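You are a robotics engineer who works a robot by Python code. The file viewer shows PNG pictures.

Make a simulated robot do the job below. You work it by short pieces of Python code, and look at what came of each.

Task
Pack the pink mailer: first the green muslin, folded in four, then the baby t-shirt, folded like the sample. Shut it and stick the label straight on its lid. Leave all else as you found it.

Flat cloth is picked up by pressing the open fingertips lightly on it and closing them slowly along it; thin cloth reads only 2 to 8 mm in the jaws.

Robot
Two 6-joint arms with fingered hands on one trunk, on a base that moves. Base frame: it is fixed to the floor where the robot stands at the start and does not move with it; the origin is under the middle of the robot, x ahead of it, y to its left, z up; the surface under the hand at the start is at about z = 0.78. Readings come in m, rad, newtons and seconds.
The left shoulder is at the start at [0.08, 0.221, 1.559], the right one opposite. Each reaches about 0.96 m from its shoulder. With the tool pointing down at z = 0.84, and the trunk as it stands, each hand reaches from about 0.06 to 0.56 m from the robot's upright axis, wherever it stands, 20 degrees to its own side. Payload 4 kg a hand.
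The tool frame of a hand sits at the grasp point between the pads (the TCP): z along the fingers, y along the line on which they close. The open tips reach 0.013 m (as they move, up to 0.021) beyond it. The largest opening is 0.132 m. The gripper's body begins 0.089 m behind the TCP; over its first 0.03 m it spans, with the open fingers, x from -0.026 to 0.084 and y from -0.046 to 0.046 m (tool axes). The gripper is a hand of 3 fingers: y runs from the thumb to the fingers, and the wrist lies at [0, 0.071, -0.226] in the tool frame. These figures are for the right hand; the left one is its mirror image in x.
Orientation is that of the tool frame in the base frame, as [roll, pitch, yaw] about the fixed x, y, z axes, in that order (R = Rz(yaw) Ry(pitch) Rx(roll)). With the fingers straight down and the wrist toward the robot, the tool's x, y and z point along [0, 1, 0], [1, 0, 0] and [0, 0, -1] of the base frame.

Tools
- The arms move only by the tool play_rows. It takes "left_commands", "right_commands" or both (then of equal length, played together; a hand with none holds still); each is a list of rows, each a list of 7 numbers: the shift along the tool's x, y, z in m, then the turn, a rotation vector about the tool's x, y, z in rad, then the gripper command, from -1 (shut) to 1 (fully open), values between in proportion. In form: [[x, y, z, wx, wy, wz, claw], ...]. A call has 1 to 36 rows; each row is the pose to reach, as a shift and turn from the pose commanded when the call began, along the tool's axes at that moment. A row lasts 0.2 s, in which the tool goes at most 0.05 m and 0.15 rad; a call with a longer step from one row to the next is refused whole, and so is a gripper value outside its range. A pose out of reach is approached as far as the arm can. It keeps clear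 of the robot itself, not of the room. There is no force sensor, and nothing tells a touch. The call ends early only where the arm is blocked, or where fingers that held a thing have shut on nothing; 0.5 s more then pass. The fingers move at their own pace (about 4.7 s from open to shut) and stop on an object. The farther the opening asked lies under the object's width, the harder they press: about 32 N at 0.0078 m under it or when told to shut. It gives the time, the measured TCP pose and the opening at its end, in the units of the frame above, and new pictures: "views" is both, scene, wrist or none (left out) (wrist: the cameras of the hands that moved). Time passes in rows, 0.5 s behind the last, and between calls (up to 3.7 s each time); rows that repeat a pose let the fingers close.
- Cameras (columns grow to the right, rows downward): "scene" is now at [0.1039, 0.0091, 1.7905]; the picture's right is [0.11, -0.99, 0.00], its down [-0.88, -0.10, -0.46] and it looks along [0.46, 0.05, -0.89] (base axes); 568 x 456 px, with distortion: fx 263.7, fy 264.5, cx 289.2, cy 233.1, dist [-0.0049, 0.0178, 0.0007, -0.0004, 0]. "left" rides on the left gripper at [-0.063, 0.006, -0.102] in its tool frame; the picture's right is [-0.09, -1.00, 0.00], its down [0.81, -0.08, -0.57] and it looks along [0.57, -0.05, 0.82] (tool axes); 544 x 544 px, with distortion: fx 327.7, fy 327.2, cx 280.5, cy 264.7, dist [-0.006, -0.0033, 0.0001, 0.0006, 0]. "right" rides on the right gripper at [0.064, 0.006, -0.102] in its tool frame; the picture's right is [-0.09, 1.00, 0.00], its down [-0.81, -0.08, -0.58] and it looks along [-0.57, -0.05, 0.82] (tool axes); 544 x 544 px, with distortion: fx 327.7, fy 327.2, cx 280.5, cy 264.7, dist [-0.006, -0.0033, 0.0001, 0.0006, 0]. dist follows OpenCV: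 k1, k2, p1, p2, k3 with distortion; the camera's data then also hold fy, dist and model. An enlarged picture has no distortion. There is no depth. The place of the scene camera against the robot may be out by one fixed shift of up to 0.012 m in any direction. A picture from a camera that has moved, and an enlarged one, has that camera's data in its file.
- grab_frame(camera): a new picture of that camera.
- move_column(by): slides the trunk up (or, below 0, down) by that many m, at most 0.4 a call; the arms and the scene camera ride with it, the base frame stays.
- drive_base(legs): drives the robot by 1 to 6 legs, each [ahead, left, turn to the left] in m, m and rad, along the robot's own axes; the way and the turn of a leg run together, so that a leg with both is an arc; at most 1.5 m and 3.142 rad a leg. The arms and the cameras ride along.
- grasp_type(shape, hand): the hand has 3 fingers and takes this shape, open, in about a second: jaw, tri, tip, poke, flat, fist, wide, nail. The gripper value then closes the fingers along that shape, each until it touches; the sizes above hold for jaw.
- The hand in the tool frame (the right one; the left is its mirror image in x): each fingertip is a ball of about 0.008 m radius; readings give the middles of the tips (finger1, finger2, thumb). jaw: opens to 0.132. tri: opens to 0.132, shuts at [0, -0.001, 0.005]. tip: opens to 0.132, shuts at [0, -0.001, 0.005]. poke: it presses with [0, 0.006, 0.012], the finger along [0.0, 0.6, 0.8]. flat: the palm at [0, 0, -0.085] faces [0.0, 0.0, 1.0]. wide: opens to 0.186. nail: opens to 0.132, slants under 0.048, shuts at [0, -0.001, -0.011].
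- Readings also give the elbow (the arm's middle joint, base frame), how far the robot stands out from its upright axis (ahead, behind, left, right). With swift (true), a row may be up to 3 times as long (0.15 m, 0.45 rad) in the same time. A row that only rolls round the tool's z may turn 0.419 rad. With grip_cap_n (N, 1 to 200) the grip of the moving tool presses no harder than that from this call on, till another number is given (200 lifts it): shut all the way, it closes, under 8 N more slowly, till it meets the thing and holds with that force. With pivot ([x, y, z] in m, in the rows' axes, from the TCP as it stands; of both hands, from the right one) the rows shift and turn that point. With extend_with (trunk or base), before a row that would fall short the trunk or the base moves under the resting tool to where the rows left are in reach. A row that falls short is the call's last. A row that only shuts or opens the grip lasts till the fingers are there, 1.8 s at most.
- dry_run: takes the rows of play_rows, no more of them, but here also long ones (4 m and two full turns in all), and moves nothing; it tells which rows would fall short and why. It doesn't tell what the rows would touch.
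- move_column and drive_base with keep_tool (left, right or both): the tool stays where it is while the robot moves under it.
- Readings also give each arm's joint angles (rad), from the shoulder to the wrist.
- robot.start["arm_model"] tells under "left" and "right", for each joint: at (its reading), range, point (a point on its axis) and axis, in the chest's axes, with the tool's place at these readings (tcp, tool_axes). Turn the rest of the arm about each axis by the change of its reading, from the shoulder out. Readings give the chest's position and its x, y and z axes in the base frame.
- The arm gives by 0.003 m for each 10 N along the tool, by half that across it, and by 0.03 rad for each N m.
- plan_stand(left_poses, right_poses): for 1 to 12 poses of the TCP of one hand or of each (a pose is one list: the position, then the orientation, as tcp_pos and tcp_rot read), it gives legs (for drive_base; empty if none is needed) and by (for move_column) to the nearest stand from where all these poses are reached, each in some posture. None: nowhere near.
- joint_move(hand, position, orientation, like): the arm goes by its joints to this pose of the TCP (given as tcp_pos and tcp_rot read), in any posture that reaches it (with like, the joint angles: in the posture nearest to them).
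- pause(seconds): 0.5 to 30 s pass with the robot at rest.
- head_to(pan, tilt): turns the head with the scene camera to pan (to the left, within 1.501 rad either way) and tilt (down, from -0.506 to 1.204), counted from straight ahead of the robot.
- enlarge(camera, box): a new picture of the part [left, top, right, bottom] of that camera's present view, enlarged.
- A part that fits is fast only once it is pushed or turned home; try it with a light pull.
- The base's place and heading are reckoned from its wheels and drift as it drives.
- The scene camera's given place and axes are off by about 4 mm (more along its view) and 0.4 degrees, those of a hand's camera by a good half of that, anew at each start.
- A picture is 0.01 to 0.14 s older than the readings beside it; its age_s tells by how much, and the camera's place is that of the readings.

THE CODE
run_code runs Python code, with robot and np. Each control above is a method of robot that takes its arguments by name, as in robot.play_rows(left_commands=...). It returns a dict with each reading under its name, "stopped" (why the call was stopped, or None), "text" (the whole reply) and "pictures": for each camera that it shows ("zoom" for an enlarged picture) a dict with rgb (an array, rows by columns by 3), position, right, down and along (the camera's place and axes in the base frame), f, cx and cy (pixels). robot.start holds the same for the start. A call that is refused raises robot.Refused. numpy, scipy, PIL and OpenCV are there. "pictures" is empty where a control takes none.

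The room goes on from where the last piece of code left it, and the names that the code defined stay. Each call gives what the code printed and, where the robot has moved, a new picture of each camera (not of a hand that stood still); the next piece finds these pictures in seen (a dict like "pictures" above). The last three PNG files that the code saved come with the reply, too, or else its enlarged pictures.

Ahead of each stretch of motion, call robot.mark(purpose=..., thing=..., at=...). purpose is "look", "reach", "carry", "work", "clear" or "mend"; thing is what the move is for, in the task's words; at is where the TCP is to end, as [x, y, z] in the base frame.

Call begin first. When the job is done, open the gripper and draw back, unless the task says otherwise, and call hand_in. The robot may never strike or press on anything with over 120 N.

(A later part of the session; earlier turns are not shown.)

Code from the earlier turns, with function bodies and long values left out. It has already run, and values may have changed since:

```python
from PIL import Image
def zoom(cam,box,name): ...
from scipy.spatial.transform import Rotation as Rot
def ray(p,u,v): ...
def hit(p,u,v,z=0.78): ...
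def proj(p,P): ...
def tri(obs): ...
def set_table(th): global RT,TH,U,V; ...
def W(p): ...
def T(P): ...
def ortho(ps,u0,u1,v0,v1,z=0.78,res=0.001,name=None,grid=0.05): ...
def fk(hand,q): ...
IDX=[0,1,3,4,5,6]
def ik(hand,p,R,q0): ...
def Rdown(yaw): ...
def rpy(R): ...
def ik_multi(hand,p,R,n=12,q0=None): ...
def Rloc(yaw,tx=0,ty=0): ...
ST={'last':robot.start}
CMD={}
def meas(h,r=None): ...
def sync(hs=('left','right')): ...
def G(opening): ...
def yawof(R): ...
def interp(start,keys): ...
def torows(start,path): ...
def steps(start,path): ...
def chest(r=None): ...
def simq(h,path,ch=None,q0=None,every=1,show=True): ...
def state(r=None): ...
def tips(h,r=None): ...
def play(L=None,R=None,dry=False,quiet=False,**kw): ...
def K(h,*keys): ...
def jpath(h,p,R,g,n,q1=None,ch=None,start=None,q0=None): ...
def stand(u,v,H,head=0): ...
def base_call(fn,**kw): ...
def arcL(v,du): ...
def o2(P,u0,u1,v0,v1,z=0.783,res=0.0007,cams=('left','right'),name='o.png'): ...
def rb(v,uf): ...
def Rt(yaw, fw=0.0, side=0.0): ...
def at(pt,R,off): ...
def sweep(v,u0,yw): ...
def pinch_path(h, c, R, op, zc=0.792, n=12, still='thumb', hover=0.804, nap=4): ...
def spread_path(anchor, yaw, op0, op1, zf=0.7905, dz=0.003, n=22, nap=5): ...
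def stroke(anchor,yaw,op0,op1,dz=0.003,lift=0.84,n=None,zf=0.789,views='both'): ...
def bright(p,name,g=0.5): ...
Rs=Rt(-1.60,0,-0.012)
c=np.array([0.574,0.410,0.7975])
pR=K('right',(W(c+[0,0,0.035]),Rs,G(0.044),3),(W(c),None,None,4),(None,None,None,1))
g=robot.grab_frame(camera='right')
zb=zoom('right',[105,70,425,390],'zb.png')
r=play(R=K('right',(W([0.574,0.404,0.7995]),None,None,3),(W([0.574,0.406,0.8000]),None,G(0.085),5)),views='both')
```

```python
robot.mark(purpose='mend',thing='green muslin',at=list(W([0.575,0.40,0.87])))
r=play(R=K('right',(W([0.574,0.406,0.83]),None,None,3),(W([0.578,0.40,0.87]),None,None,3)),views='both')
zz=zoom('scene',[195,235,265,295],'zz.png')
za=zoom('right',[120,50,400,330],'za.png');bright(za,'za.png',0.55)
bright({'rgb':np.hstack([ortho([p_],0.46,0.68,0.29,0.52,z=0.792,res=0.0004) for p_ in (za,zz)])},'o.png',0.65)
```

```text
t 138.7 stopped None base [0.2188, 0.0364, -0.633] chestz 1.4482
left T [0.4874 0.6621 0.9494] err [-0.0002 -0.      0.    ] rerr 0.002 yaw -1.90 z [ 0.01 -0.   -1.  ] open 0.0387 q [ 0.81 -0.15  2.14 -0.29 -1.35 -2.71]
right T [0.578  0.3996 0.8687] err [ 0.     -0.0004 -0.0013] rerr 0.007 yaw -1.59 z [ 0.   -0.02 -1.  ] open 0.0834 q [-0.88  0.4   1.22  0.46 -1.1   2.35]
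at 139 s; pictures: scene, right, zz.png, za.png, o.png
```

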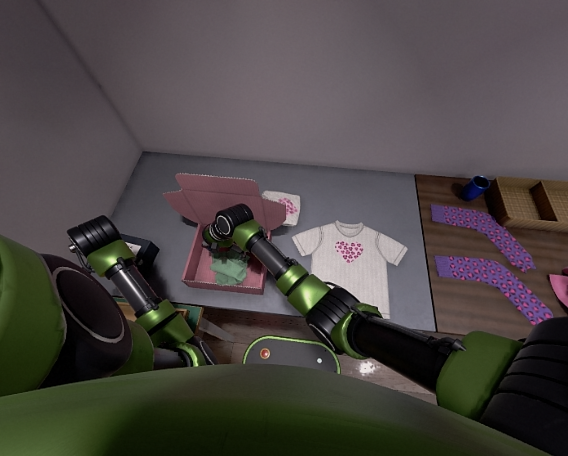

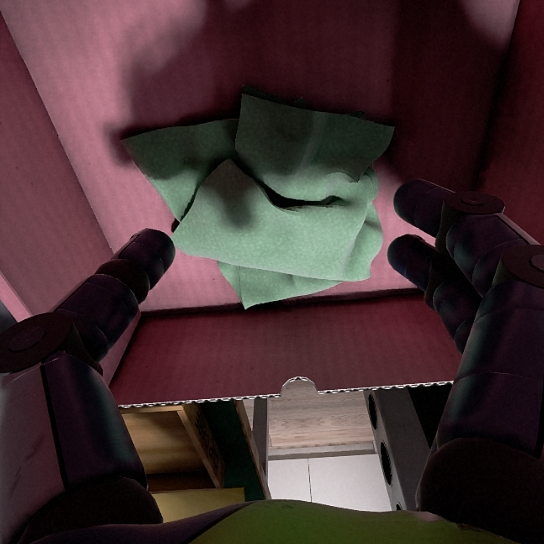

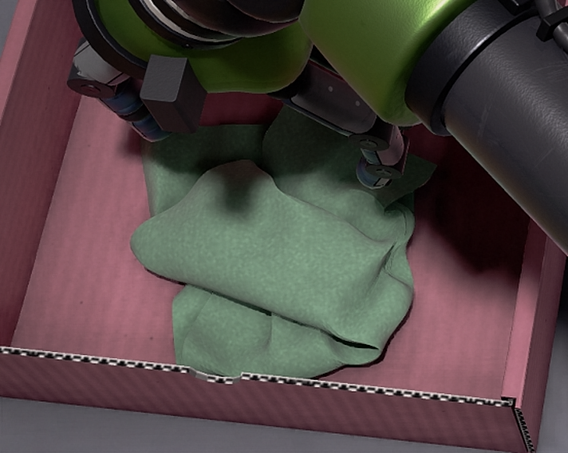

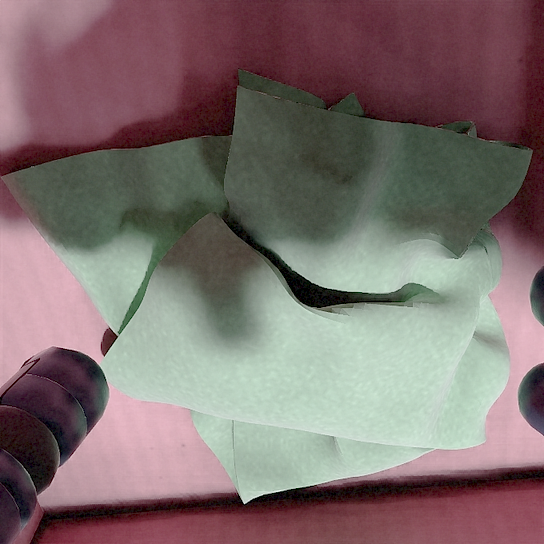

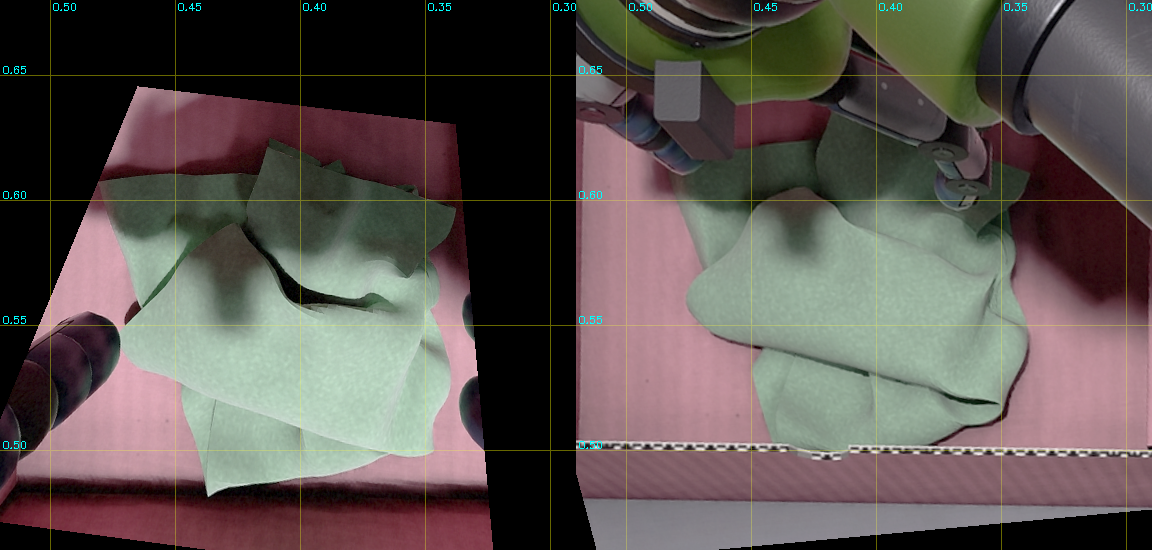

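```python
zs=zoom('scene',[280,205,420,330],'zs.png')
ortho([zs],0.38,0.86,-0.30,0.26,z=0.784,res=0.0007,name='o.png');
```

```text
at 139 s; pictures: zs.png, o.png
```

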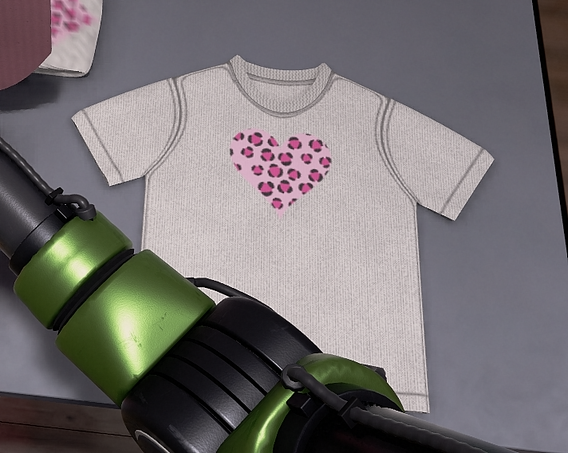

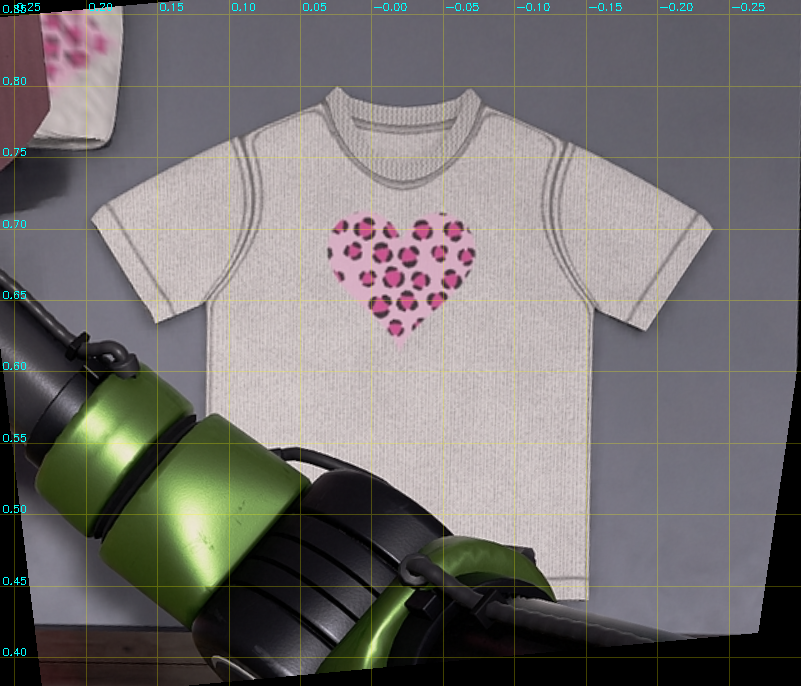

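```python
def segdist(a,b,c,d):
    s=np.linspace(0,1,15)[:,None];A=a+(b-a)*s;B=c+(d-c)*s
    return np.linalg.norm(A[:,None]-B[None],axis=2).min()
def armsegs(pts,p): return [(pts[1],pts[3]),(pts[3],pts[5]),(pts[5],p)]
def armdist(a,b): return min(segdist(*s,*t) for s in a for t in b)
def trial(poses,u0,v0,head,seeds):
    q=dict(seeds)
    for nm,H,PL,PR in poses:
        c,A=stand(u0,v0,H,head);segs={};s=nm
        for h,(p,R) in(('left',PL),('right',PR)):
            q[h],e=ik(h,A.T@(p-c),A.T@R,q[h]);pts=fk(h,q[h])[2]@A.T+c;segs[h]=armsegs(pts,p)
            s+=' | %s %s e%.3f'%(h[0],np.round(q[h][IDX],2),e)
        print(s,'| gap %.2f'%armdist(segs['left'],segs['right']))
sR=np.array([0,0.3,0,1.3,0.7,-1.5,1.5]);sLm=np.array([0,0.3,0,1.3,-0.7,-1.5,-1.5]);sLp=np.array([0,0.3,0,1.3,0.7,-1.5,1.5])
for far,yl,v0,head in(('right',-np.pi/2,-0.25,0.35),('right',np.pi/2,-0.15,0),('left',-np.pi/2,0.0,0),('left',np.pi/2,-0.08,0)):
    print(far,yl,v0,head)
    uL,uR=(0.456,0.738) if far=='right' else (0.738,0.456)
    P=[]
    for nm,H,v,z,fw,sd in(('pinch',1.45,0.052,0.795,0,0),('mid',1.45,-0.02,0.96,0.25,0),('top',1.57,-0.05,1.085,0.25,0),('fold',1.45,-0.265,0.93,0.15,0),('end',1.45,-0.14,0.81,0,-0.6)):
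        P.append((nm,H,(W([uL,v,z]),Rt(yl,fw,sd)),(W([uR,v,z]),Rt(-np.pi/2,fw,sd))))
    trial(P,0.12,v0,head,dict(left=sLm if yl<0 else sLp,right=sR))
```

```text
right -1.5707963267948966 -0.25 0.35
pinch | l [-0.36 -0.1   1.63 -0.7  -1.54 -1.54] e0.000 | r [-0.38  0.85  0.21  0.86 -0.65  1.7 ] e0.030 | gap 0.21
mid | l [-0.6  -0.2   2.18 -0.77 -1.86 -1.5 ] e0.000 | r [-0.34  0.45  1.38  0.41 -1.21  2.15] e0.000 | gap 0.18
top | l [-0.7  -0.17  2.17 -0.79 -1.93 -1.45] e0.000 | r [-0.29  0.4   1.47  0.43 -1.27  2.12] e0.000 | gap 0.17
fold | l [-1.13  0.08  1.77 -0.68 -2.01 -1.04] e0.039 | r [ 0.13  0.19  1.67  0.65 -1.55  1.83] e0.000 | gap 0.10
end | l [-0.51 -0.1   1.67 -0.1  -1.59 -1.41] e0.000 | r [-0.3   0.86  0.21  0.09 -1.01  2.18] e0.002 | gap 0.21
right 1.5707963267948966 -0.15 0
pinch | l [ 0.2  -0.3   1.8   0.68 -1.65  1.38] e0.000 | r [-0.59  0.85  0.21  0.88 -0.71  1.57] e0.043 | gap 0.27
mid | l [-0.1  -0.45  2.37  0.67 -1.59  1.71] e0.000 | r [-0.52  0.52  1.26  0.51 -1.25  1.97] e0.000 | gap 0.24
top | l [-0.24 -0.43  2.38  0.62 -1.53  1.83] e0.000 | r [-0.48  0.48  1.35  0.53 -1.3   1.95] e0.000 | gap 0.23
fold | l [-0.87 -0.07  1.98  0.35 -1.29  2.39] e0.000 | r [-0.07  0.36  1.44  0.69 -1.59  1.67] e0.000 | gap 0.14
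end | l [-0.09 -0.27  1.58  1.33 -1.42  1.35] e0.000 | r [-0.5   0.87  0.21  0.12 -0.98  2.  ] e0.017 | gap 0.28
left -1.5707963267948966 0.0 0
pinch | l [-0.41  0.84  0.21 -0.64 -1.39 -0.93] e0.007 | r [-0.66 -0.13  1.66  0.6  -1.13  2.09] e0.000 | gap 0.19
mid | l [-0.57  0.57  1.18 -0.74 -1.89 -1.1 ] e0.000 | r [-0.57 -0.34  2.3   0.46 -1.38  2.1 ] e0.000 | gap 0.13
top | l [-0.61  0.62  1.1  -0.73 -1.9  -1.05] e0.000 | r [-0.46 -0.38  2.34  0.52 -1.43  2.01] e0.000 | gap 0.15
fold | l [-0.82  1.07  0.21 -0.54 -1.53 -0.61] e0.059 | r [ 0.47 -0.33  2.21  0.76 -2.    1.34] e0.000 | gap 0.22
end | l [-0.5   0.87  0.21 -0.11 -1.08 -1.01] e0.015 | r [-0.53 -0.21  1.78  0.09 -1.52  2.1 ] e0.000 | gap 0.19
left 1.5707963267948966 -0.08 0
pinch | l [-0.03  0.52  0.78  0.72 -1.35  1.43] e0.000 | r [-0.83  0.02  1.5   0.53 -1.03  2.24] e0.000 | gap 0.18
mid | l [-0.18  0.33  1.56  0.64 -1.51  1.75] e0.000 | r [-0.8  -0.19  2.18  0.33 -1.33  2.31] e0.000 | gap 0.16
top | l [-0.24  0.35  1.54  0.62 -1.49  1.8 ] e0.000 | r [-0.73 -0.25  2.24  0.37 -1.36  2.25] e0.000 | gap 0.17
fold | l [-0.58  0.68  0.91  0.55 -1.13  1.98] e0.000 | r [ 0.15 -0.4   2.26  0.73 -1.78  1.56] e0.000 | gap 0.26
end | l [-0.18  0.73  0.21  1.45 -1.22  0.97] e0.013 | r [-0.73 -0.09  1.66  0.07 -1.51  2.3 ] e0.000 | gap 0.19
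at 139 s; pictures: none, as the robot has not moved
```

```python
def qpath(h,q1,n,g=None,q0=None,start=None):
    c,A=chest();s0=start or CMD[h]
    qa=ik(h,A.T@(s0[0]-c),A.T@s0[1],np.array(ST['last'][h+'_joint angles']) if q0 is None else q0)[0]
    g=s0[2] if g is None else g;out=[]
    for i in range(1,n+1):
        s=i/n;pp,RR,_=fk(h,qa+(np.array(q1)-qa)*s);out.append((A@pp+c,Rot.from_matrix(A@RR).as_matrix(),s0[2]+(g-s0[2])*s))
    return out
def showpath(path,every=3):
    for i,(p,R,g) in enumerate(path):
        if i%every==every-1 or i==len(path)-1: print(i,np.round(T(p),3),'z',np.round(T(R[:,2]),2),'yaw %.2f'%yawof(R))
pL=qpath('left',[0.75,-0.35,0,2.0,-0.15,-1.45,-0.9],14,g=G(0.034))
showpath(pL)
pR=K('right',(W([0.56,0.36,0.93]),None,G(0.07),3),(W([0.50,0.15,0.93]),Rt(-np.pi/2),G(0.034),9))
r=play(pL,pR,dry=True)
```

```text
2 [0.508 0.626 0.924] z [ 0.2  -0.13 -0.97] yaw -1.62
5 [0.525 0.6   0.906] z [ 0.39 -0.18 -0.9 ] yaw -1.33
8 [0.535 0.586 0.89 ] z [ 0.55 -0.15 -0.82] yaw -1.02
11 [0.536 0.58  0.874] z [ 0.65 -0.03 -0.76] yaw -0.66
13 [0.529 0.58  0.861] z [ 0.67  0.07 -0.74] yaw -0.38
left 14 steps [0.017 0.127]
right 14 steps [0.025 0.004]
every row is in reach
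left fingertips at the last pose, as now bent (base frame): [[0.773, 0.14, 0.873], [0.79, 0.156, 0.878], [0.756, 0.186, 0.841]]
right fingertips at the last pose, as now bent (base frame): [[0.475, -0.215, 0.925], [0.456, -0.201, 0.925], [0.524, -0.125, 0.926]]
at 139 s; pictures: scene
```

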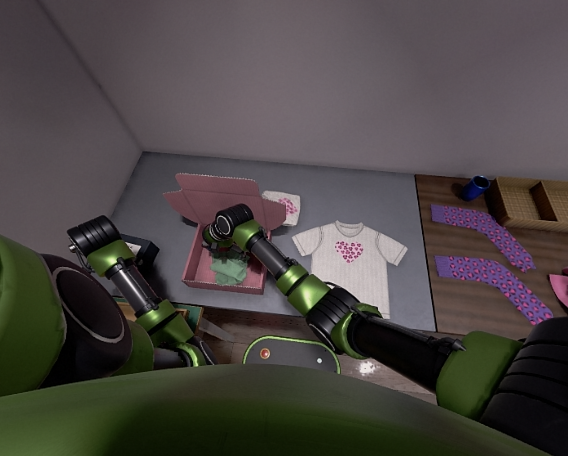

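```python
pL=qpath('left',[0.70,-0.30,0,2.25,-0.1,-1.7,-0.9],14,g=G(0.034))
showpath(pL)
r=play(pL,pR,dry=True)
if 'fall short' not in r['text'] and pL[-1][0][2]>0.92:
    robot.mark(purpose='reach',thing='baby t-shirt',at=list(W([0.456,0.052,0.93])))
    r=play(pL,pR)
    r=base_call(robot.drive_base,legs=[[-0.04,-0.21,0]])
```

```text
2 [0.513 0.622 0.946] z [ 0.22 -0.14 -0.97] yaw -1.63
5 [0.536 0.593 0.951] z [ 0.42 -0.19 -0.89] yaw -1.35
8 [0.552 0.576 0.958] z [ 0.59 -0.16 -0.79] yaw -1.05
11 [0.56  0.57  0.965] z [ 0.7  -0.05 -0.72] yaw -0.71
13 [0.558 0.569 0.967] z [ 0.73  0.04 -0.69] yaw -0.43
left 14 steps [0.017 0.13 ]
right 14 steps [0.025 0.004]
every row is in reach
left fingertips at the last pose, as now bent (base frame): [[0.789, 0.115, 0.98], [0.807, 0.13, 0.986], [0.776, 0.159, 0.945]]
right fingertips at the last pose, as now bent (base frame): [[0.475, -0.215, 0.925], [0.456, -0.201, 0.925], [0.524, -0.125, 0.926]]
t 141.9 stopped None base [0.2188, 0.0364, -0.633] chestz 1.4482
left T [0.5581 0.5693 0.9676] err [-0.0003 -0.0002  0.0004] rerr 0.002 yaw -0.43 z [ 0.73  0.04 -0.69] open 0.0335 q [ 0.71 -0.3   2.26 -0.1  -1.7  -0.91]
right T [0.5002 0.1501 0.9299] err [ 0.0002  0.0001 -0.0001] rerr 0.010 yaw -1.57 z [ 0.01 -0.01 -1.  ] open 0.0335 q [-0.52 -0.18  2.11  0.59 -1.55  2.17]
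t 144.4 stopped None base [0.0617, -0.109, -0.643] chestz 1.4482
left T [0.5166 0.3574 0.9672] err [0. 0. 0.] rerr 0.000 yaw -0.44 z [ 0.73  0.04 -0.69] open 0.0335 q [ 0.71 -0.3   2.26 -0.1  -1.7  -0.91]
right T [ 0.457  -0.0617  0.9299] err [0. 0. 0.] rerr 0.000 yaw -1.57 z [ 0.01 -0.01 -1.  ] open 0.0335 q [-0.52 -0.18  2.11  0.59 -1.55  2.17]
at 144 s; pictures: scene, right, left
```

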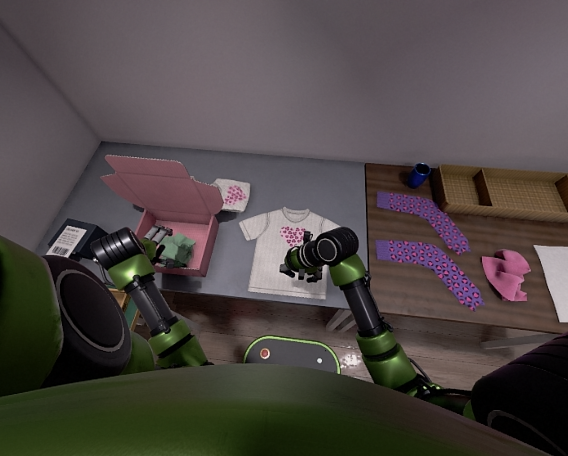

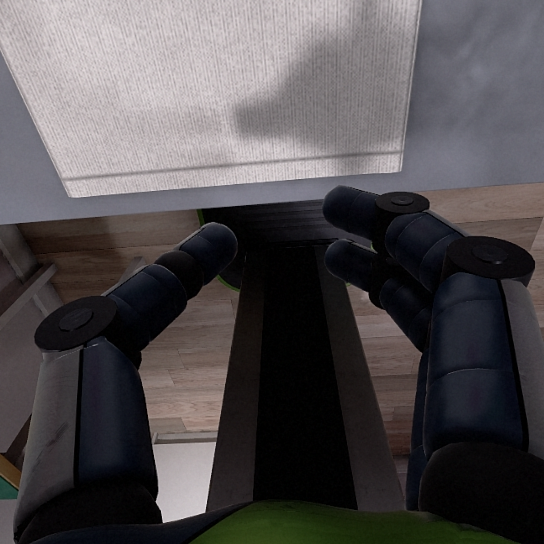

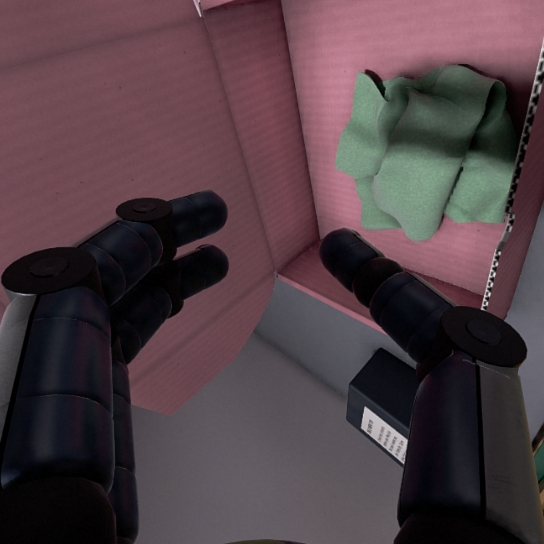

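```python
RL=Rt(np.pi/2,0,0.012);RR=Rt(-np.pi/2,0,-0.012)
pL=jpath('left',W([0.62,0.08,0.95]),Rt(1.2,0.2),None,14,q1=np.array([0,0.1,0,1.8,0.6,-1.5,1.3]))
pL+=interp(pL[-1],[(W([0.735,0.052,0.87]),RL,None,6)])
showpath(pL)
pR=K('right',(None,None,None,10),(W([0.458,0.052,0.86]),RR,None,10))
r=play(pL,pR,dry=True)
```

```text
left jpath [-0.02  0.09  1.87  0.7  -1.93  1.45] err 0.0000
2 [0.583 0.326 0.973] z [ 0.79  0.09 -0.61] yaw 0.08
5 [0.628 0.279 0.969] z [ 0.75  0.13 -0.65] yaw 0.64
8 [0.648 0.215 0.958] z [ 0.63  0.11 -0.77] yaw 0.95
11 [0.641 0.136 0.949] z [ 0.4   0.05 -0.91] yaw 1.12
14 [0.639 0.075 0.937] z [ 0.17  0.01 -0.99] yaw 1.27
17 [0.697 0.061 0.897] z [ 0.07  0.02 -1.  ] yaw 1.45
19 [0.735 0.052 0.87 ] z [-0.    0.01 -1.  ] yaw 1.57
left 20 steps [0.031 0.13 ]
right 20 steps [0.013 0.001]
every row is in reach
left fingertips at the last pose, as now bent (base frame): [[0.654, -0.367, 0.866], [0.634, -0.354, 0.865], [0.614, -0.403, 0.866]]
right fingertips at the last pose, as now bent (base frame): [[0.398, -0.249, 0.855], [0.379, -0.235, 0.855], [0.418, -0.2, 0.856]]
at 144 s; pictures: scene
```

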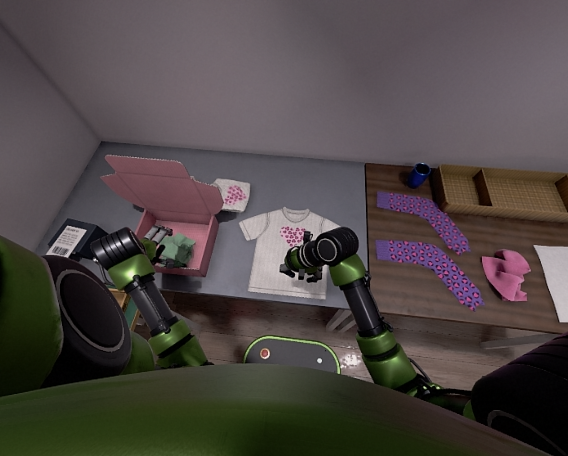

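```python
pL2=[(p-U*0.055*np.sin(np.pi*min(1,(i+1)/14)),R_,g) for i,(p,R_,g) in enumerate(pL)]
r=play(pL2,pR,dry=True)
if 'fall short' not in r['text']:
    robot.mark(purpose='reach',thing='baby t-shirt',at=list(W([0.735,0.052,0.87])))
    r=play(pL2,pR,views='both')
    o2(r['pictures'],0.38,0.84,-0.20,0.22,z=0.784,res=0.0007)
```

```text
left 20 steps [0.028 0.13 ]
right 20 steps [0.013 0.001]
every row is in reach
left fingertips at the last pose, as now bent (base frame): [[0.654, -0.367, 0.866], [0.634, -0.354, 0.865], [0.614, -0.403, 0.866]]
right fingertips at the last pose, as now bent (base frame): [[0.398, -0.249, 0.855], [0.379, -0.235, 0.855], [0.418, -0.2, 0.856]]
t 149.8 stopped None base [0.0618, -0.109, -0.643] chestz 1.4481
left T [0.735  0.0519 0.8715] err [ 0.     -0.0001  0.0015] rerr 0.004 yaw 1.57 z [ 0.    0.01 -1.  ] open 0.0335 q [-0.06  0.43  1.18  0.69 -1.55  1.66]
right T [0.4571 0.0521 0.8604] err [-0.0009  0.0001  0.0004] rerr 0.007 yaw -1.57 z [ 0.   -0.01 -1.  ] open 0.0335 q [-0.8  -0.03  1.75  0.5  -1.24  2.3 ]
at 150 s; pictures: scene, right, left, o.png
```

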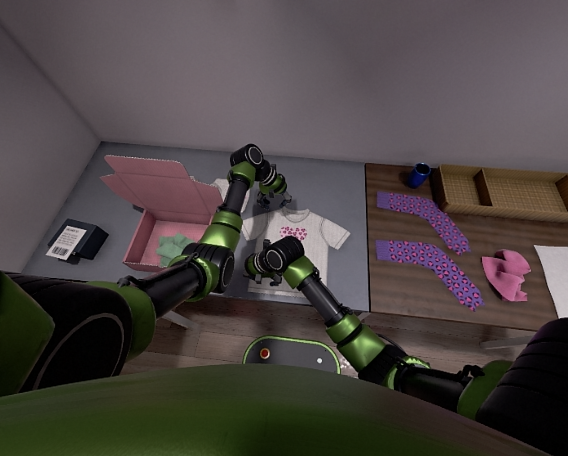

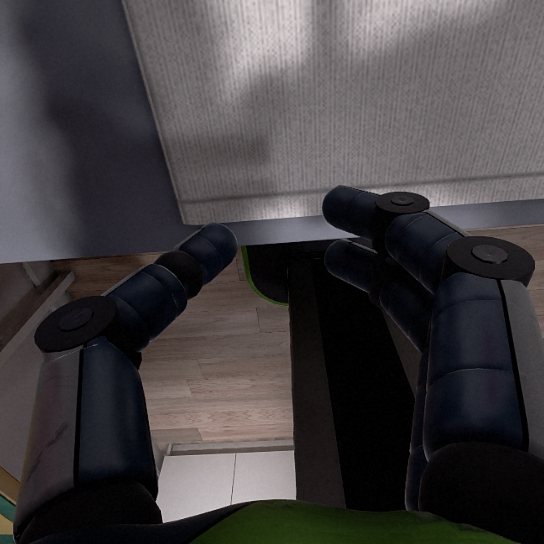

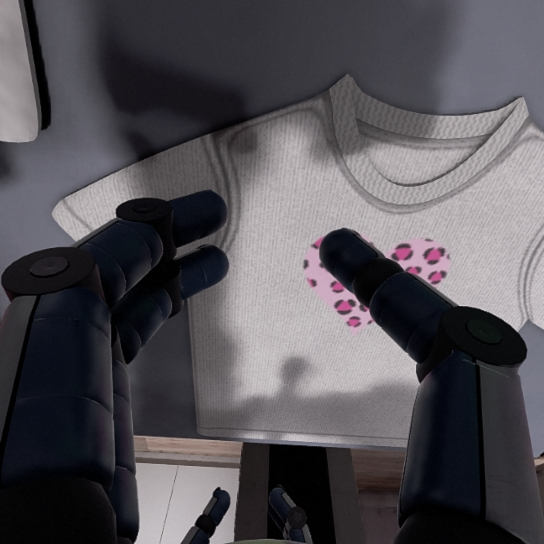

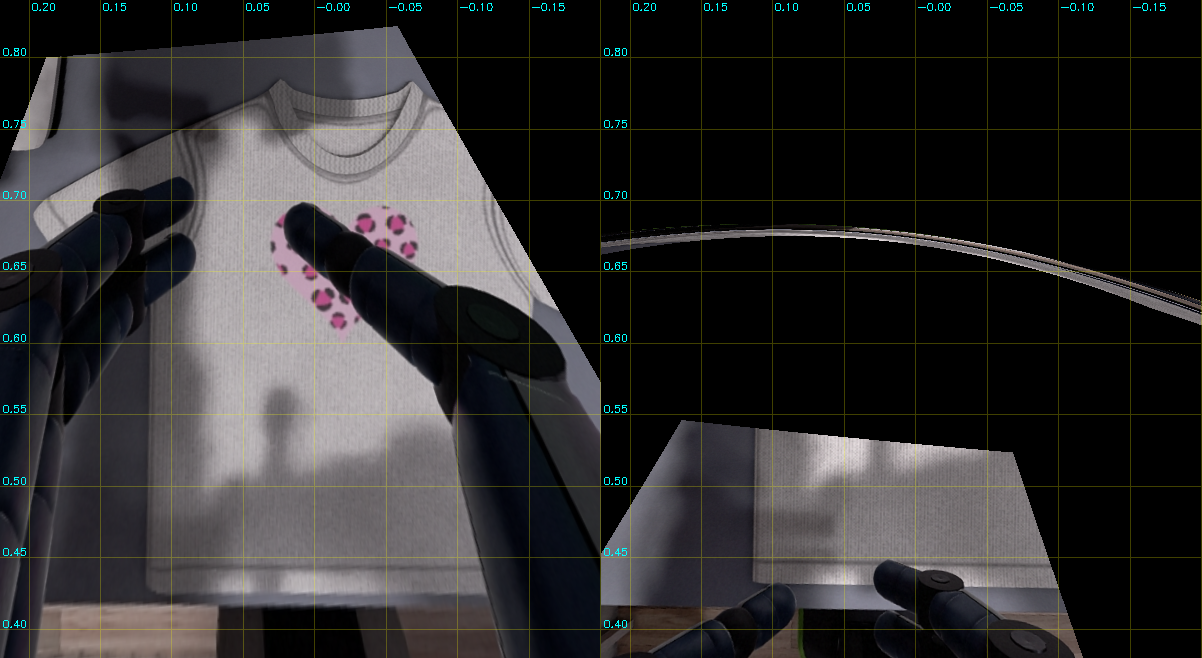

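```python
pL=K('left',(W([0.736,0.049,0.803]),RL,G(0.037),4),(W([0.736,0.049,0.7935]),None,None,3))
pR=K('right',(W([0.459,0.049,0.804]),RR,G(0.037),4),(W([0.459,0.049,0.7945]),None,None,3))
robot.mark(purpose='reach',thing='baby t-shirt',at=list(pL[-1][0]))
r=play(pL,pR,views='both');print(tips('left'),tips('right'))
```

```text
t 151.6 stopped None base [0.0618, -0.109, -0.643] chestz 1.4484
left T [0.7356 0.0488 0.7962] err [-0.0004 -0.0002  0.0027] rerr 0.006 yaw 1.57 z [ 0.    0.01 -1.  ] open 0.0363 q [-0.06  0.49  0.85  0.71 -1.34  1.49]
right T [0.4579 0.0494 0.7959] err [-0.0011  0.0004  0.0014] rerr 0.004 yaw -1.57 z [ 0.   -0.01 -1.  ] open 0.0369 q [-0.79 -0.02  1.55  0.54 -1.08  2.19]
[[0.7485 0.0745 0.7914]
 [0.7242 0.0748 0.7915]
 [0.7359 0.0208 0.7918]] [[0.4698 0.0235 0.7911]
 [0.4467 0.0226 0.7912]
 [0.4576 0.0773 0.7919]]
at 152 s; pictures: scene, right, left
```

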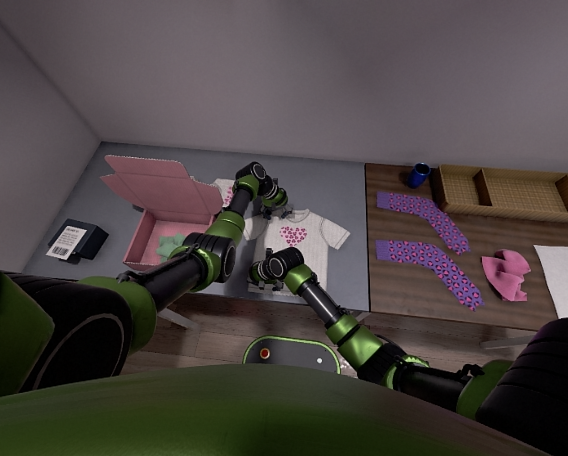

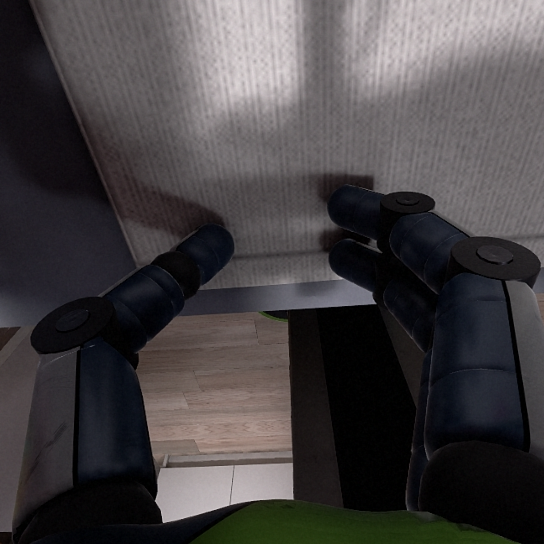

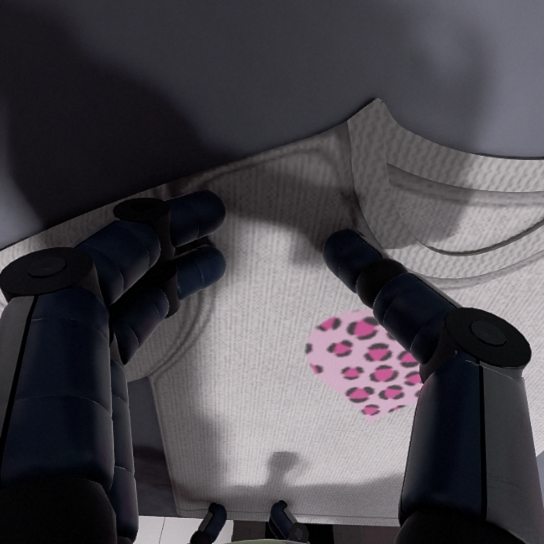

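```python
def close_shift(h,sh,n=10,dz=-0.0005):
    p=CMD[h][0];sh=W(sh)
    return K(h,(p+sh*0.9,None,G(0.003),n),(p+sh+[0,0,dz],None,-1,2),(None,None,-1,1))
robot.mark(purpose='work',thing='baby t-shirt',at=list(W([0.736,0.02,0.83])))
r=play(close_shift('left',[0,-0.021,0]),close_shift('right',[0,-0.021,0]),views='wrist');print(tips('left'),tips('right'))
Image.fromarray(np.hstack([r['pictures']['left']['rgb'],r['pictures']['right']['rgb']])).save('o.png')
r=play(K('left',(W([0.736,0.018,0.84]),None,None,5)),K('right',(W([0.459,0.018,0.84]),None,None,5)),views='both')
zz=zoom('scene',[230,180,360,310],'zz.png')
```

```text
t 155.6 stopped None base [0.0618, -0.109, -0.643] chestz 1.4482
left T [0.7349 0.0282 0.794 ] err [-0.0011  0.0002  0.001 ] rerr 0.004 yaw 1.57 z [ 0.    0.01 -1.  ] open 0.0093 q [-0.1   0.5   0.84  0.71 -1.31  1.51]
right T [0.4583 0.0276 0.7938] err [-0.0007 -0.0004 -0.0002] rerr 0.005 yaw -1.57 z [ 0.   -0.01 -1.  ] open 0.0 q [-0.75 -0.06  1.59  0.56 -1.1   2.15]
[[0.7473 0.0361 0.7915]
 [0.7227 0.0339 0.792 ]
 [0.7346 0.0222 0.7935]] [[0.4706 0.0366 0.7935]
 [0.4458 0.0354 0.7942]
 [0.4584 0.0209 0.797 ]]
t 157.6 stopped None base [0.0618, -0.109, -0.643] chestz 1.4482
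left T [0.7345 0.0189 0.8401] err [-0.0015  0.0009  0.0001] rerr 0.004 yaw 1.57 z [ 0.    0.01 -1.  ] open 0.0093 q [-0.12  0.46  1.05  0.69 -1.43  1.64]
right T [0.4581 0.0177 0.8399] err [-0.0009 -0.0003 -0.0001] rerr 0.005 yaw -1.57 z [ 0.   -0.01 -1.  ] open 0.0 q [-0.73 -0.08  1.75  0.54 -1.23  2.2 ]
at 158 s; pictures: scene, right, left, o.png, zz.png
```

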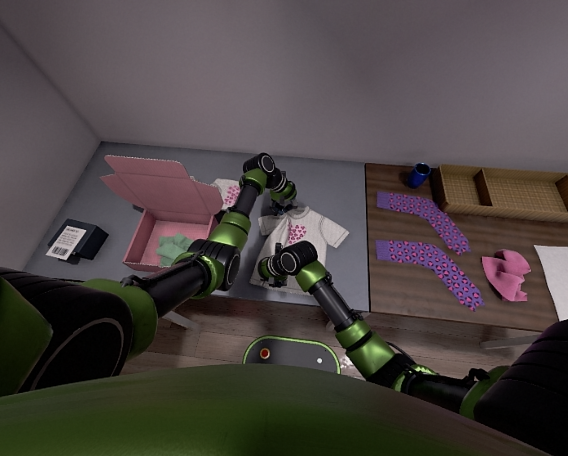

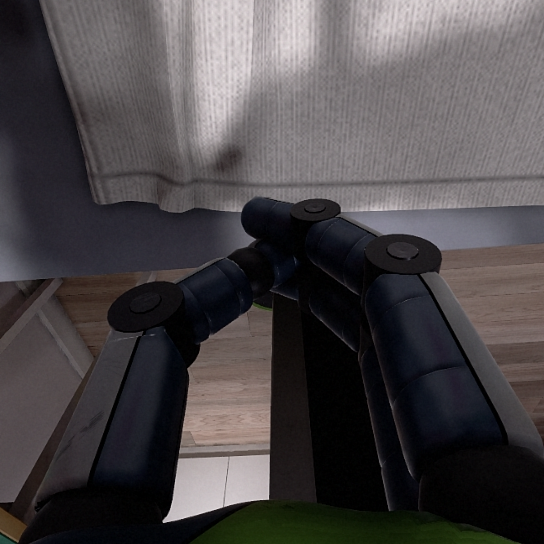

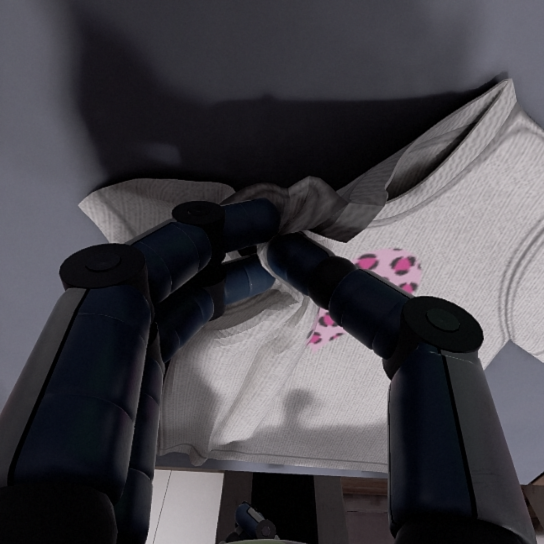

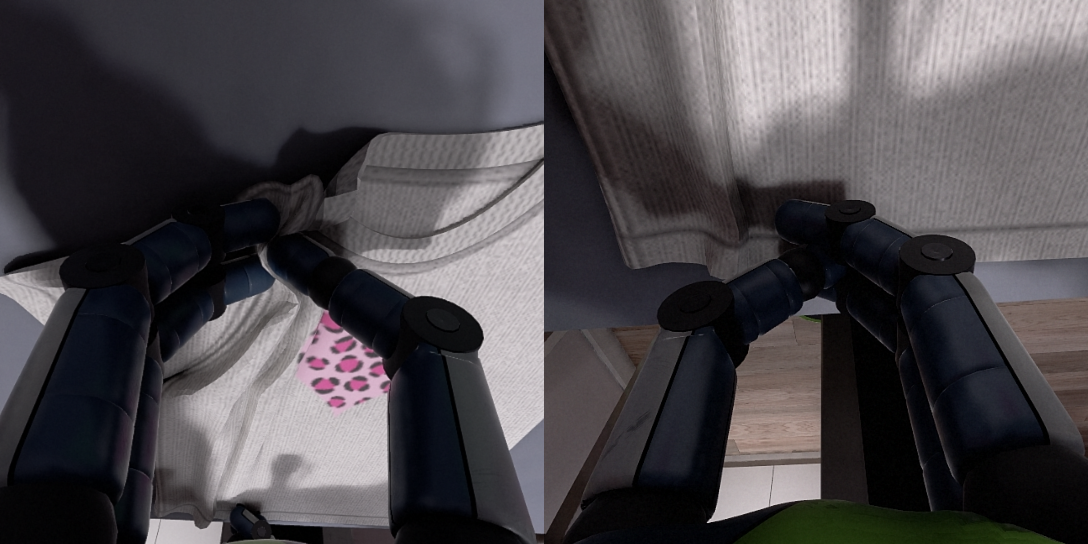

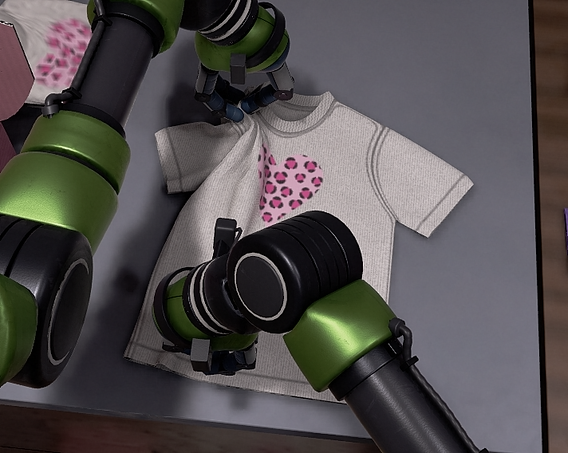

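```python
Rr=seen['right']
for uv in [(92,200),(150,203),(175,212),(200,207),(300,208),(540,204)]: print(uv,T(hit(Rr,*uv,0.785)))
print(ST['last']['right_fingertips'])
ortho([Rr],0.39,0.56,-0.08,0.15,z=0.785,res=0.0004,name='o.png');
```

```text
(92, 200) [0.4627 0.1145 0.785 ]
(150, 203) [0.4581 0.0855 0.785 ]
(175, 212) [0.4518 0.0741 0.785 ]
(200, 207) [0.4533 0.0605 0.785 ]
(300, 208) [0.4474 0.0088 0.785 ]
(540, 204) [ 0.4372 -0.1165  0.785 ]
[[0.0123, -0.0048, 0.002], [-0.013, -0.0054, 0.0019], [0.0005, 0.0039, -0.0007]]
at 158 s; pictures: o.png
```

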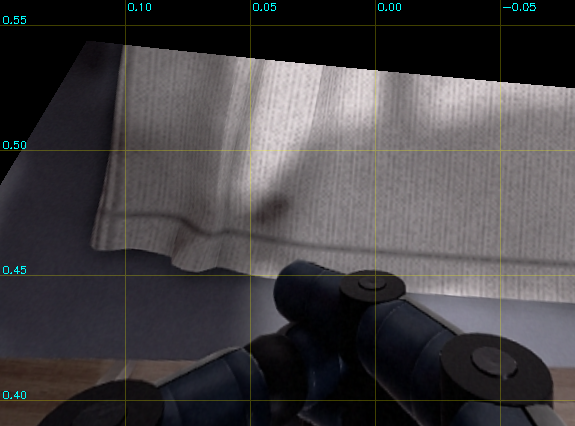

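```python
RR2=Rt(-np.pi/2,0,-0.03)
pR=K('right',(W([0.479,0.051,0.815]),RR2,G(0.036),7),(W([0.479,0.051,0.803]),RR2,G(0.042),2),(W([0.479,0.051,0.7935]),None,None,3))
robot.mark(purpose='mend',thing='baby t-shirt',at=list(pR[-1][0]))
r=play(R=pR);print(tips('right'))
r=play(R=close_shift('right',[0,-0.012,0],n=11,dz=-0.001),views='wrist');print(tips('right'))
```

```text
t 160.7 stopped None base [0.0618, -0.109, -0.643] chestz 1.4482
left T [0.7346 0.019  0.84  ] err [-0.0014  0.001   0.    ] rerr 0.004 yaw 1.57 z [ 0.    0.01 -1.  ] open 0.0093 q [-0.12  0.46  1.05  0.69 -1.43  1.64]
right T [0.4785 0.0518 0.7941] err [-0.0005  0.0008  0.0006] rerr 0.004 yaw -1.57 z [-0.   -0.03 -1.  ] open 0.0353 q [-0.77  0.04  1.49  0.54 -1.1   2.17]
[[0.4904 0.0306 0.791 ]
 [0.4657 0.0312 0.7913]
 [0.4792 0.0743 0.7918]]
t 165.7 stopped None base [0.0618, -0.109, -0.643] chestz 1.4483
left T [0.7345 0.0191 0.8401] err [-0.0015  0.0011  0.0001] rerr 0.004 yaw 1.57 z [ 0.    0.01 -1.  ] open 0.0093 q [-0.12  0.46  1.05  0.69 -1.43  1.64]
right T [0.4783 0.0397 0.7937] err [-0.0007  0.0007  0.0012] rerr 0.004 yaw -1.57 z [-0.   -0.03 -1.  ] open 0.009 q [-0.74  0.01  1.52  0.54 -1.11  2.15]
[[0.49   0.0317 0.7906]
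 [0.4664 0.0312 0.791 ]
 [0.4792 0.0442 0.7943]]
at 166 s; pictures: scene, right
```

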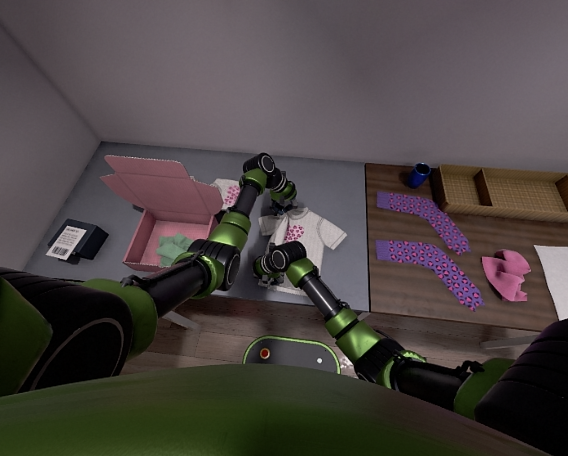

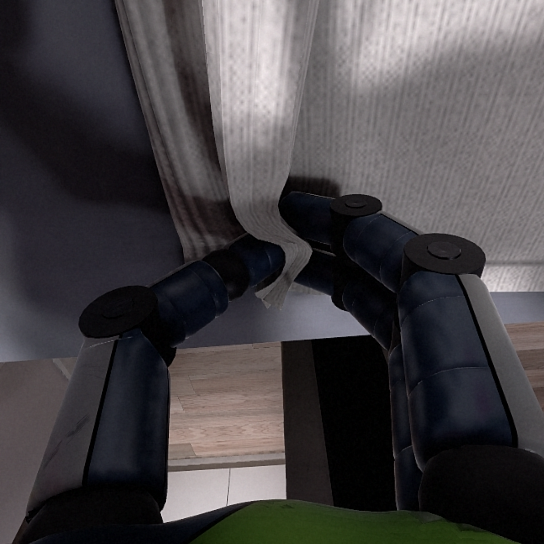

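```python
pL=K('left',(None,None,None,4),(W([0.738,-0.03,0.96]),Rt(np.pi/2,0.1,0),None,8))
pR=K('right',(W([0.464,0.02,0.84]),Rt(-np.pi/2),None,4),(W([0.464,-0.03,0.96]),Rt(-np.pi/2,0.1,0),None,8))
r=play(pL,pR,dry=True)
if 'fall short' not in r['text']:
    robot.mark(purpose='work',thing='baby t-shirt',at=list(pL[-1][0]))
    r=play(pL,pR,views='both')
    zz=zoom('scene',[230,170,370,310],'zz.png')
```

```text
left 12 steps [0.016 0.013]
right 12 steps [0.016 0.013]
every row is in reach
left fingertips at the last pose, as now bent (base frame): [[0.598, -0.451, 0.959], [0.578, -0.438, 0.957], [0.581, -0.455, 0.961]]
right fingertips at the last pose, as now bent (base frame): [[0.366, -0.305, 0.958], [0.346, -0.291, 0.956], [0.363, -0.288, 0.96]]
t 169.4 stopped None base [0.0618, -0.109, -0.643] chestz 1.4482
left T [ 0.7365 -0.0298  0.9602] err [-0.0015  0.0002  0.0002] rerr 0.005 yaw 1.57 z [ 0.1 -0.  -1. ] open 0.0093 q [-0.21  0.42  1.44  0.66 -1.58  1.87]
right T [ 0.4627 -0.0295  0.9605] err [-0.0013  0.0005  0.0005] rerr 0.002 yaw -1.57 z [ 0.1   0.   -0.99] open 0.0087 q [-0.64 -0.15  2.17  0.5  -1.51  2.25]
at 169 s; pictures: scene, right, left, zz.png
```

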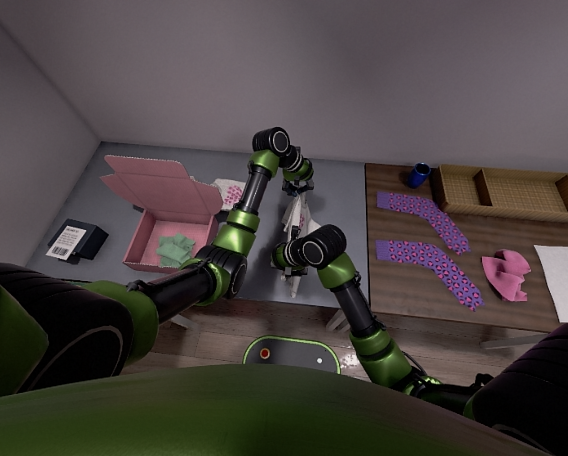

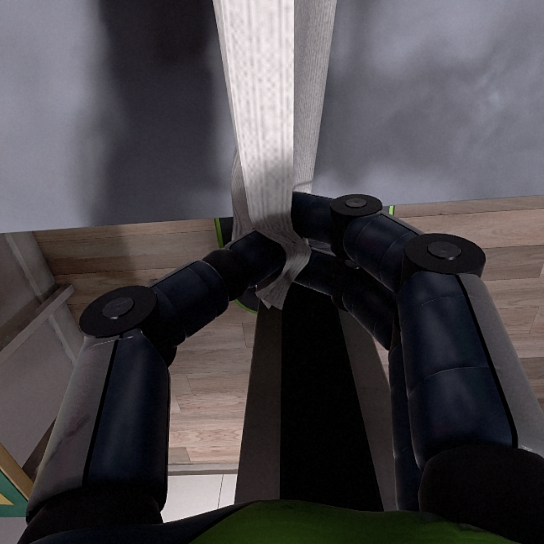

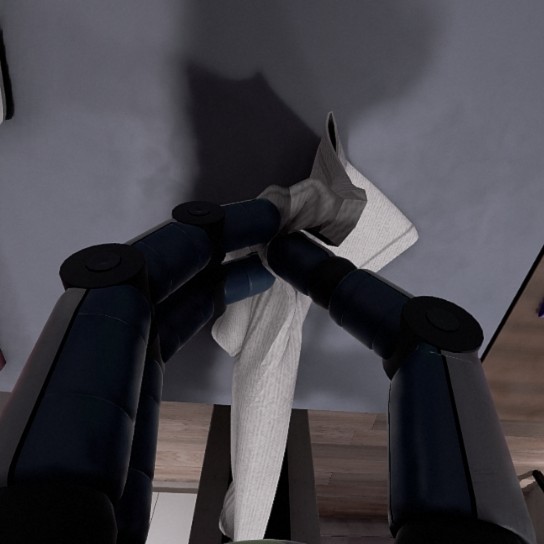

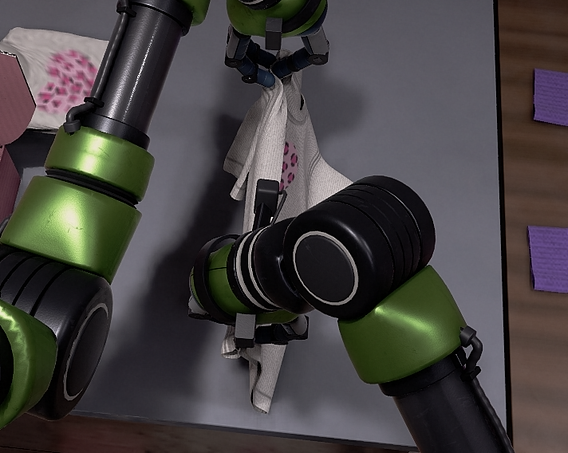

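```python
def both(keys,uL=0.738,uR=0.464,yl=np.pi/2,yr=-np.pi/2):
    return (K('left',*[(W([uL,v,z]),Rt(yl,fw,sd),None,n) for v,z,fw,sd,n in keys]),K('right',*[(W([uR,v,z]),Rt(yr,fw,sd),None,n) for v,z,fw,sd,n in keys]))
keys=[(-0.04,1.065,0.25,0,6),(-0.075,1.055,0.25,0,3),(-0.275,0.915,0.15,0,14)]
pL,pR=both(keys)
simq('left',pL,every=3);simq('right',pR,every=3)
r=play(pL,pR,dry=True)
```

```text
l 2 [-0.22  0.43  1.58  0.63 -1.63  1.92] err 0.0000 elb [0.38 0.12 1.12] wr [0.7  0.04 1.23]
l 5 [-0.24  0.44  1.71  0.61 -1.69  1.97] err 0.0000 elb [0.39 0.11 1.13] wr [0.68 0.03 1.28]
l 8 [-0.31  0.46  1.66  0.58 -1.62  1.99] err 0.0000 elb [0.39 0.1  1.13] wr [ 0.68 -0.    1.27]
l 11 [-0.38  0.48  1.53  0.55 -1.51  2.01] err 0.0000 elb [0.39 0.08 1.13] wr [ 0.69 -0.05  1.24]
l 14 [-0.45  0.52  1.38  0.53 -1.4   2.02] err 0.0000 elb [0.39 0.06 1.14] wr [ 0.69 -0.09  1.22]
l 17 [-0.51  0.58  1.19  0.53 -1.28  2.02] err 0.0000 elb [0.4  0.04 1.16] wr [ 0.7  -0.13  1.19]
l 20 [-0.57  0.67  0.95  0.54 -1.13  2.  ] err 0.0000 elb [0.42 0.02 1.18] wr [ 0.7  -0.18  1.16]
l 22 [-0.6   0.77  0.72  0.56 -1.01  1.96] err 0.0000 elb [ 0.43 -0.01  1.21] wr [ 0.7  -0.2   1.14]
r 2 [-0.65 -0.13  2.3   0.46 -1.6   2.28] err 0.0000 elb [ 0.18 -0.28  1.07] wr [ 0.42 -0.11  1.23]
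r 5 [-0.67 -0.08  2.43  0.42 -1.71  2.32] err 0.0000 elb [ 0.19 -0.27  1.07] wr [ 0.41 -0.11  1.28]
r 8 [-0.56 -0.16  2.46  0.48 -1.71  2.23] err 0.0000 elb [ 0.17 -0.29  1.07] wr [ 0.41 -0.15  1.27]
r 11 [-0.4  -0.25  2.45  0.57 -1.69  2.08] err 0.0000 elb [ 0.13 -0.3   1.08] wr [ 0.41 -0.19  1.24]
r 14 [-0.22 -0.32  2.4   0.65 -1.7   1.91] err 0.0000 elb [ 0.11 -0.29  1.08] wr [ 0.42 -0.23  1.22]
r 17 [-0.04 -0.35  2.34  0.71 -1.74  1.73] err 0.0000 elb [ 0.09 -0.28  1.08] wr [ 0.42 -0.27  1.19]
r 20 [ 0.14 -0.35  2.25  0.74 -1.8   1.56] err 0.0000 elb [ 0.1  -0.26  1.08] wr [ 0.43 -0.32  1.16]
r 22 [ 0.25 -0.33  2.18  0.74 -1.84  1.45] err 0.0000 elb [ 0.1  -0.25  1.08] wr [ 0.43 -0.35  1.14]
left 23 steps [0.018 0.025]
right 23 steps [0.018 0.025]
every row is in reach
left fingertips at the last pose, as now bent (base frame): [[0.456, -0.652, 0.914], [0.437, -0.638, 0.912], [0.439, -0.655, 0.916]]
right fingertips at the last pose, as now bent (base frame): [[0.224, -0.505, 0.914], [0.205, -0.491, 0.91], [0.222, -0.487, 0.915]]
at 169 s; pictures: scene
```

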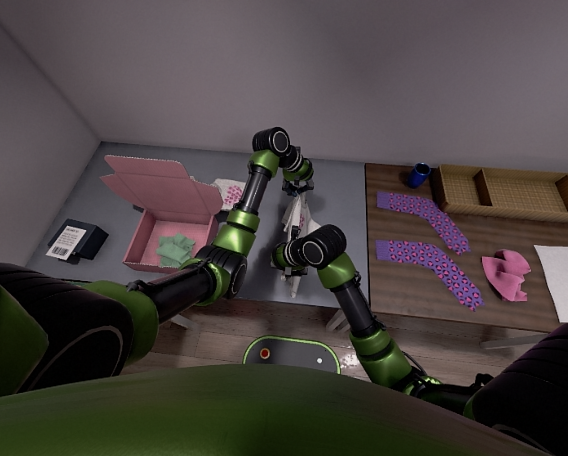

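```python
keys=[(-0.03,1.065,0.25,0,6),(-0.06,1.055,0.25,0,3),(-0.265,0.912,0.15,0,14)]
pL,pR=both(keys)
robot.mark(purpose='work',thing='baby t-shirt',at=list(pL[-1][0]))
r=play(pL,pR,views='both')
zz=zoom('scene',[280,170,410,320],'zz.png')
o2(dict(left=r['pictures']['left'],zoom=zz),0.40,0.84,-0.34,-0.02,z=0.784,res=0.0007,cams=('left','zoom'))
```

```text
t 175.5 stopped None base [0.0618, -0.109, -0.643] chestz 1.4482
left T [ 0.7372 -0.2652  0.9127] err [-0.0008 -0.0002  0.0007] rerr 0.005 yaw 1.57 z [ 0.15 -0.   -0.99] open 0.0093 q [-0.59  0.72  0.8   0.56 -1.04  1.96]
right T [ 0.4626 -0.2656  0.9116] err [-0.0014 -0.0006 -0.0004] rerr 0.003 yaw -1.57 z [ 0.15 -0.   -0.99] open 0.0087 q [ 0.21 -0.35  2.19  0.73 -1.81  1.46]
at 175 s; pictures: scene, right, left, zz.png, o.png
```

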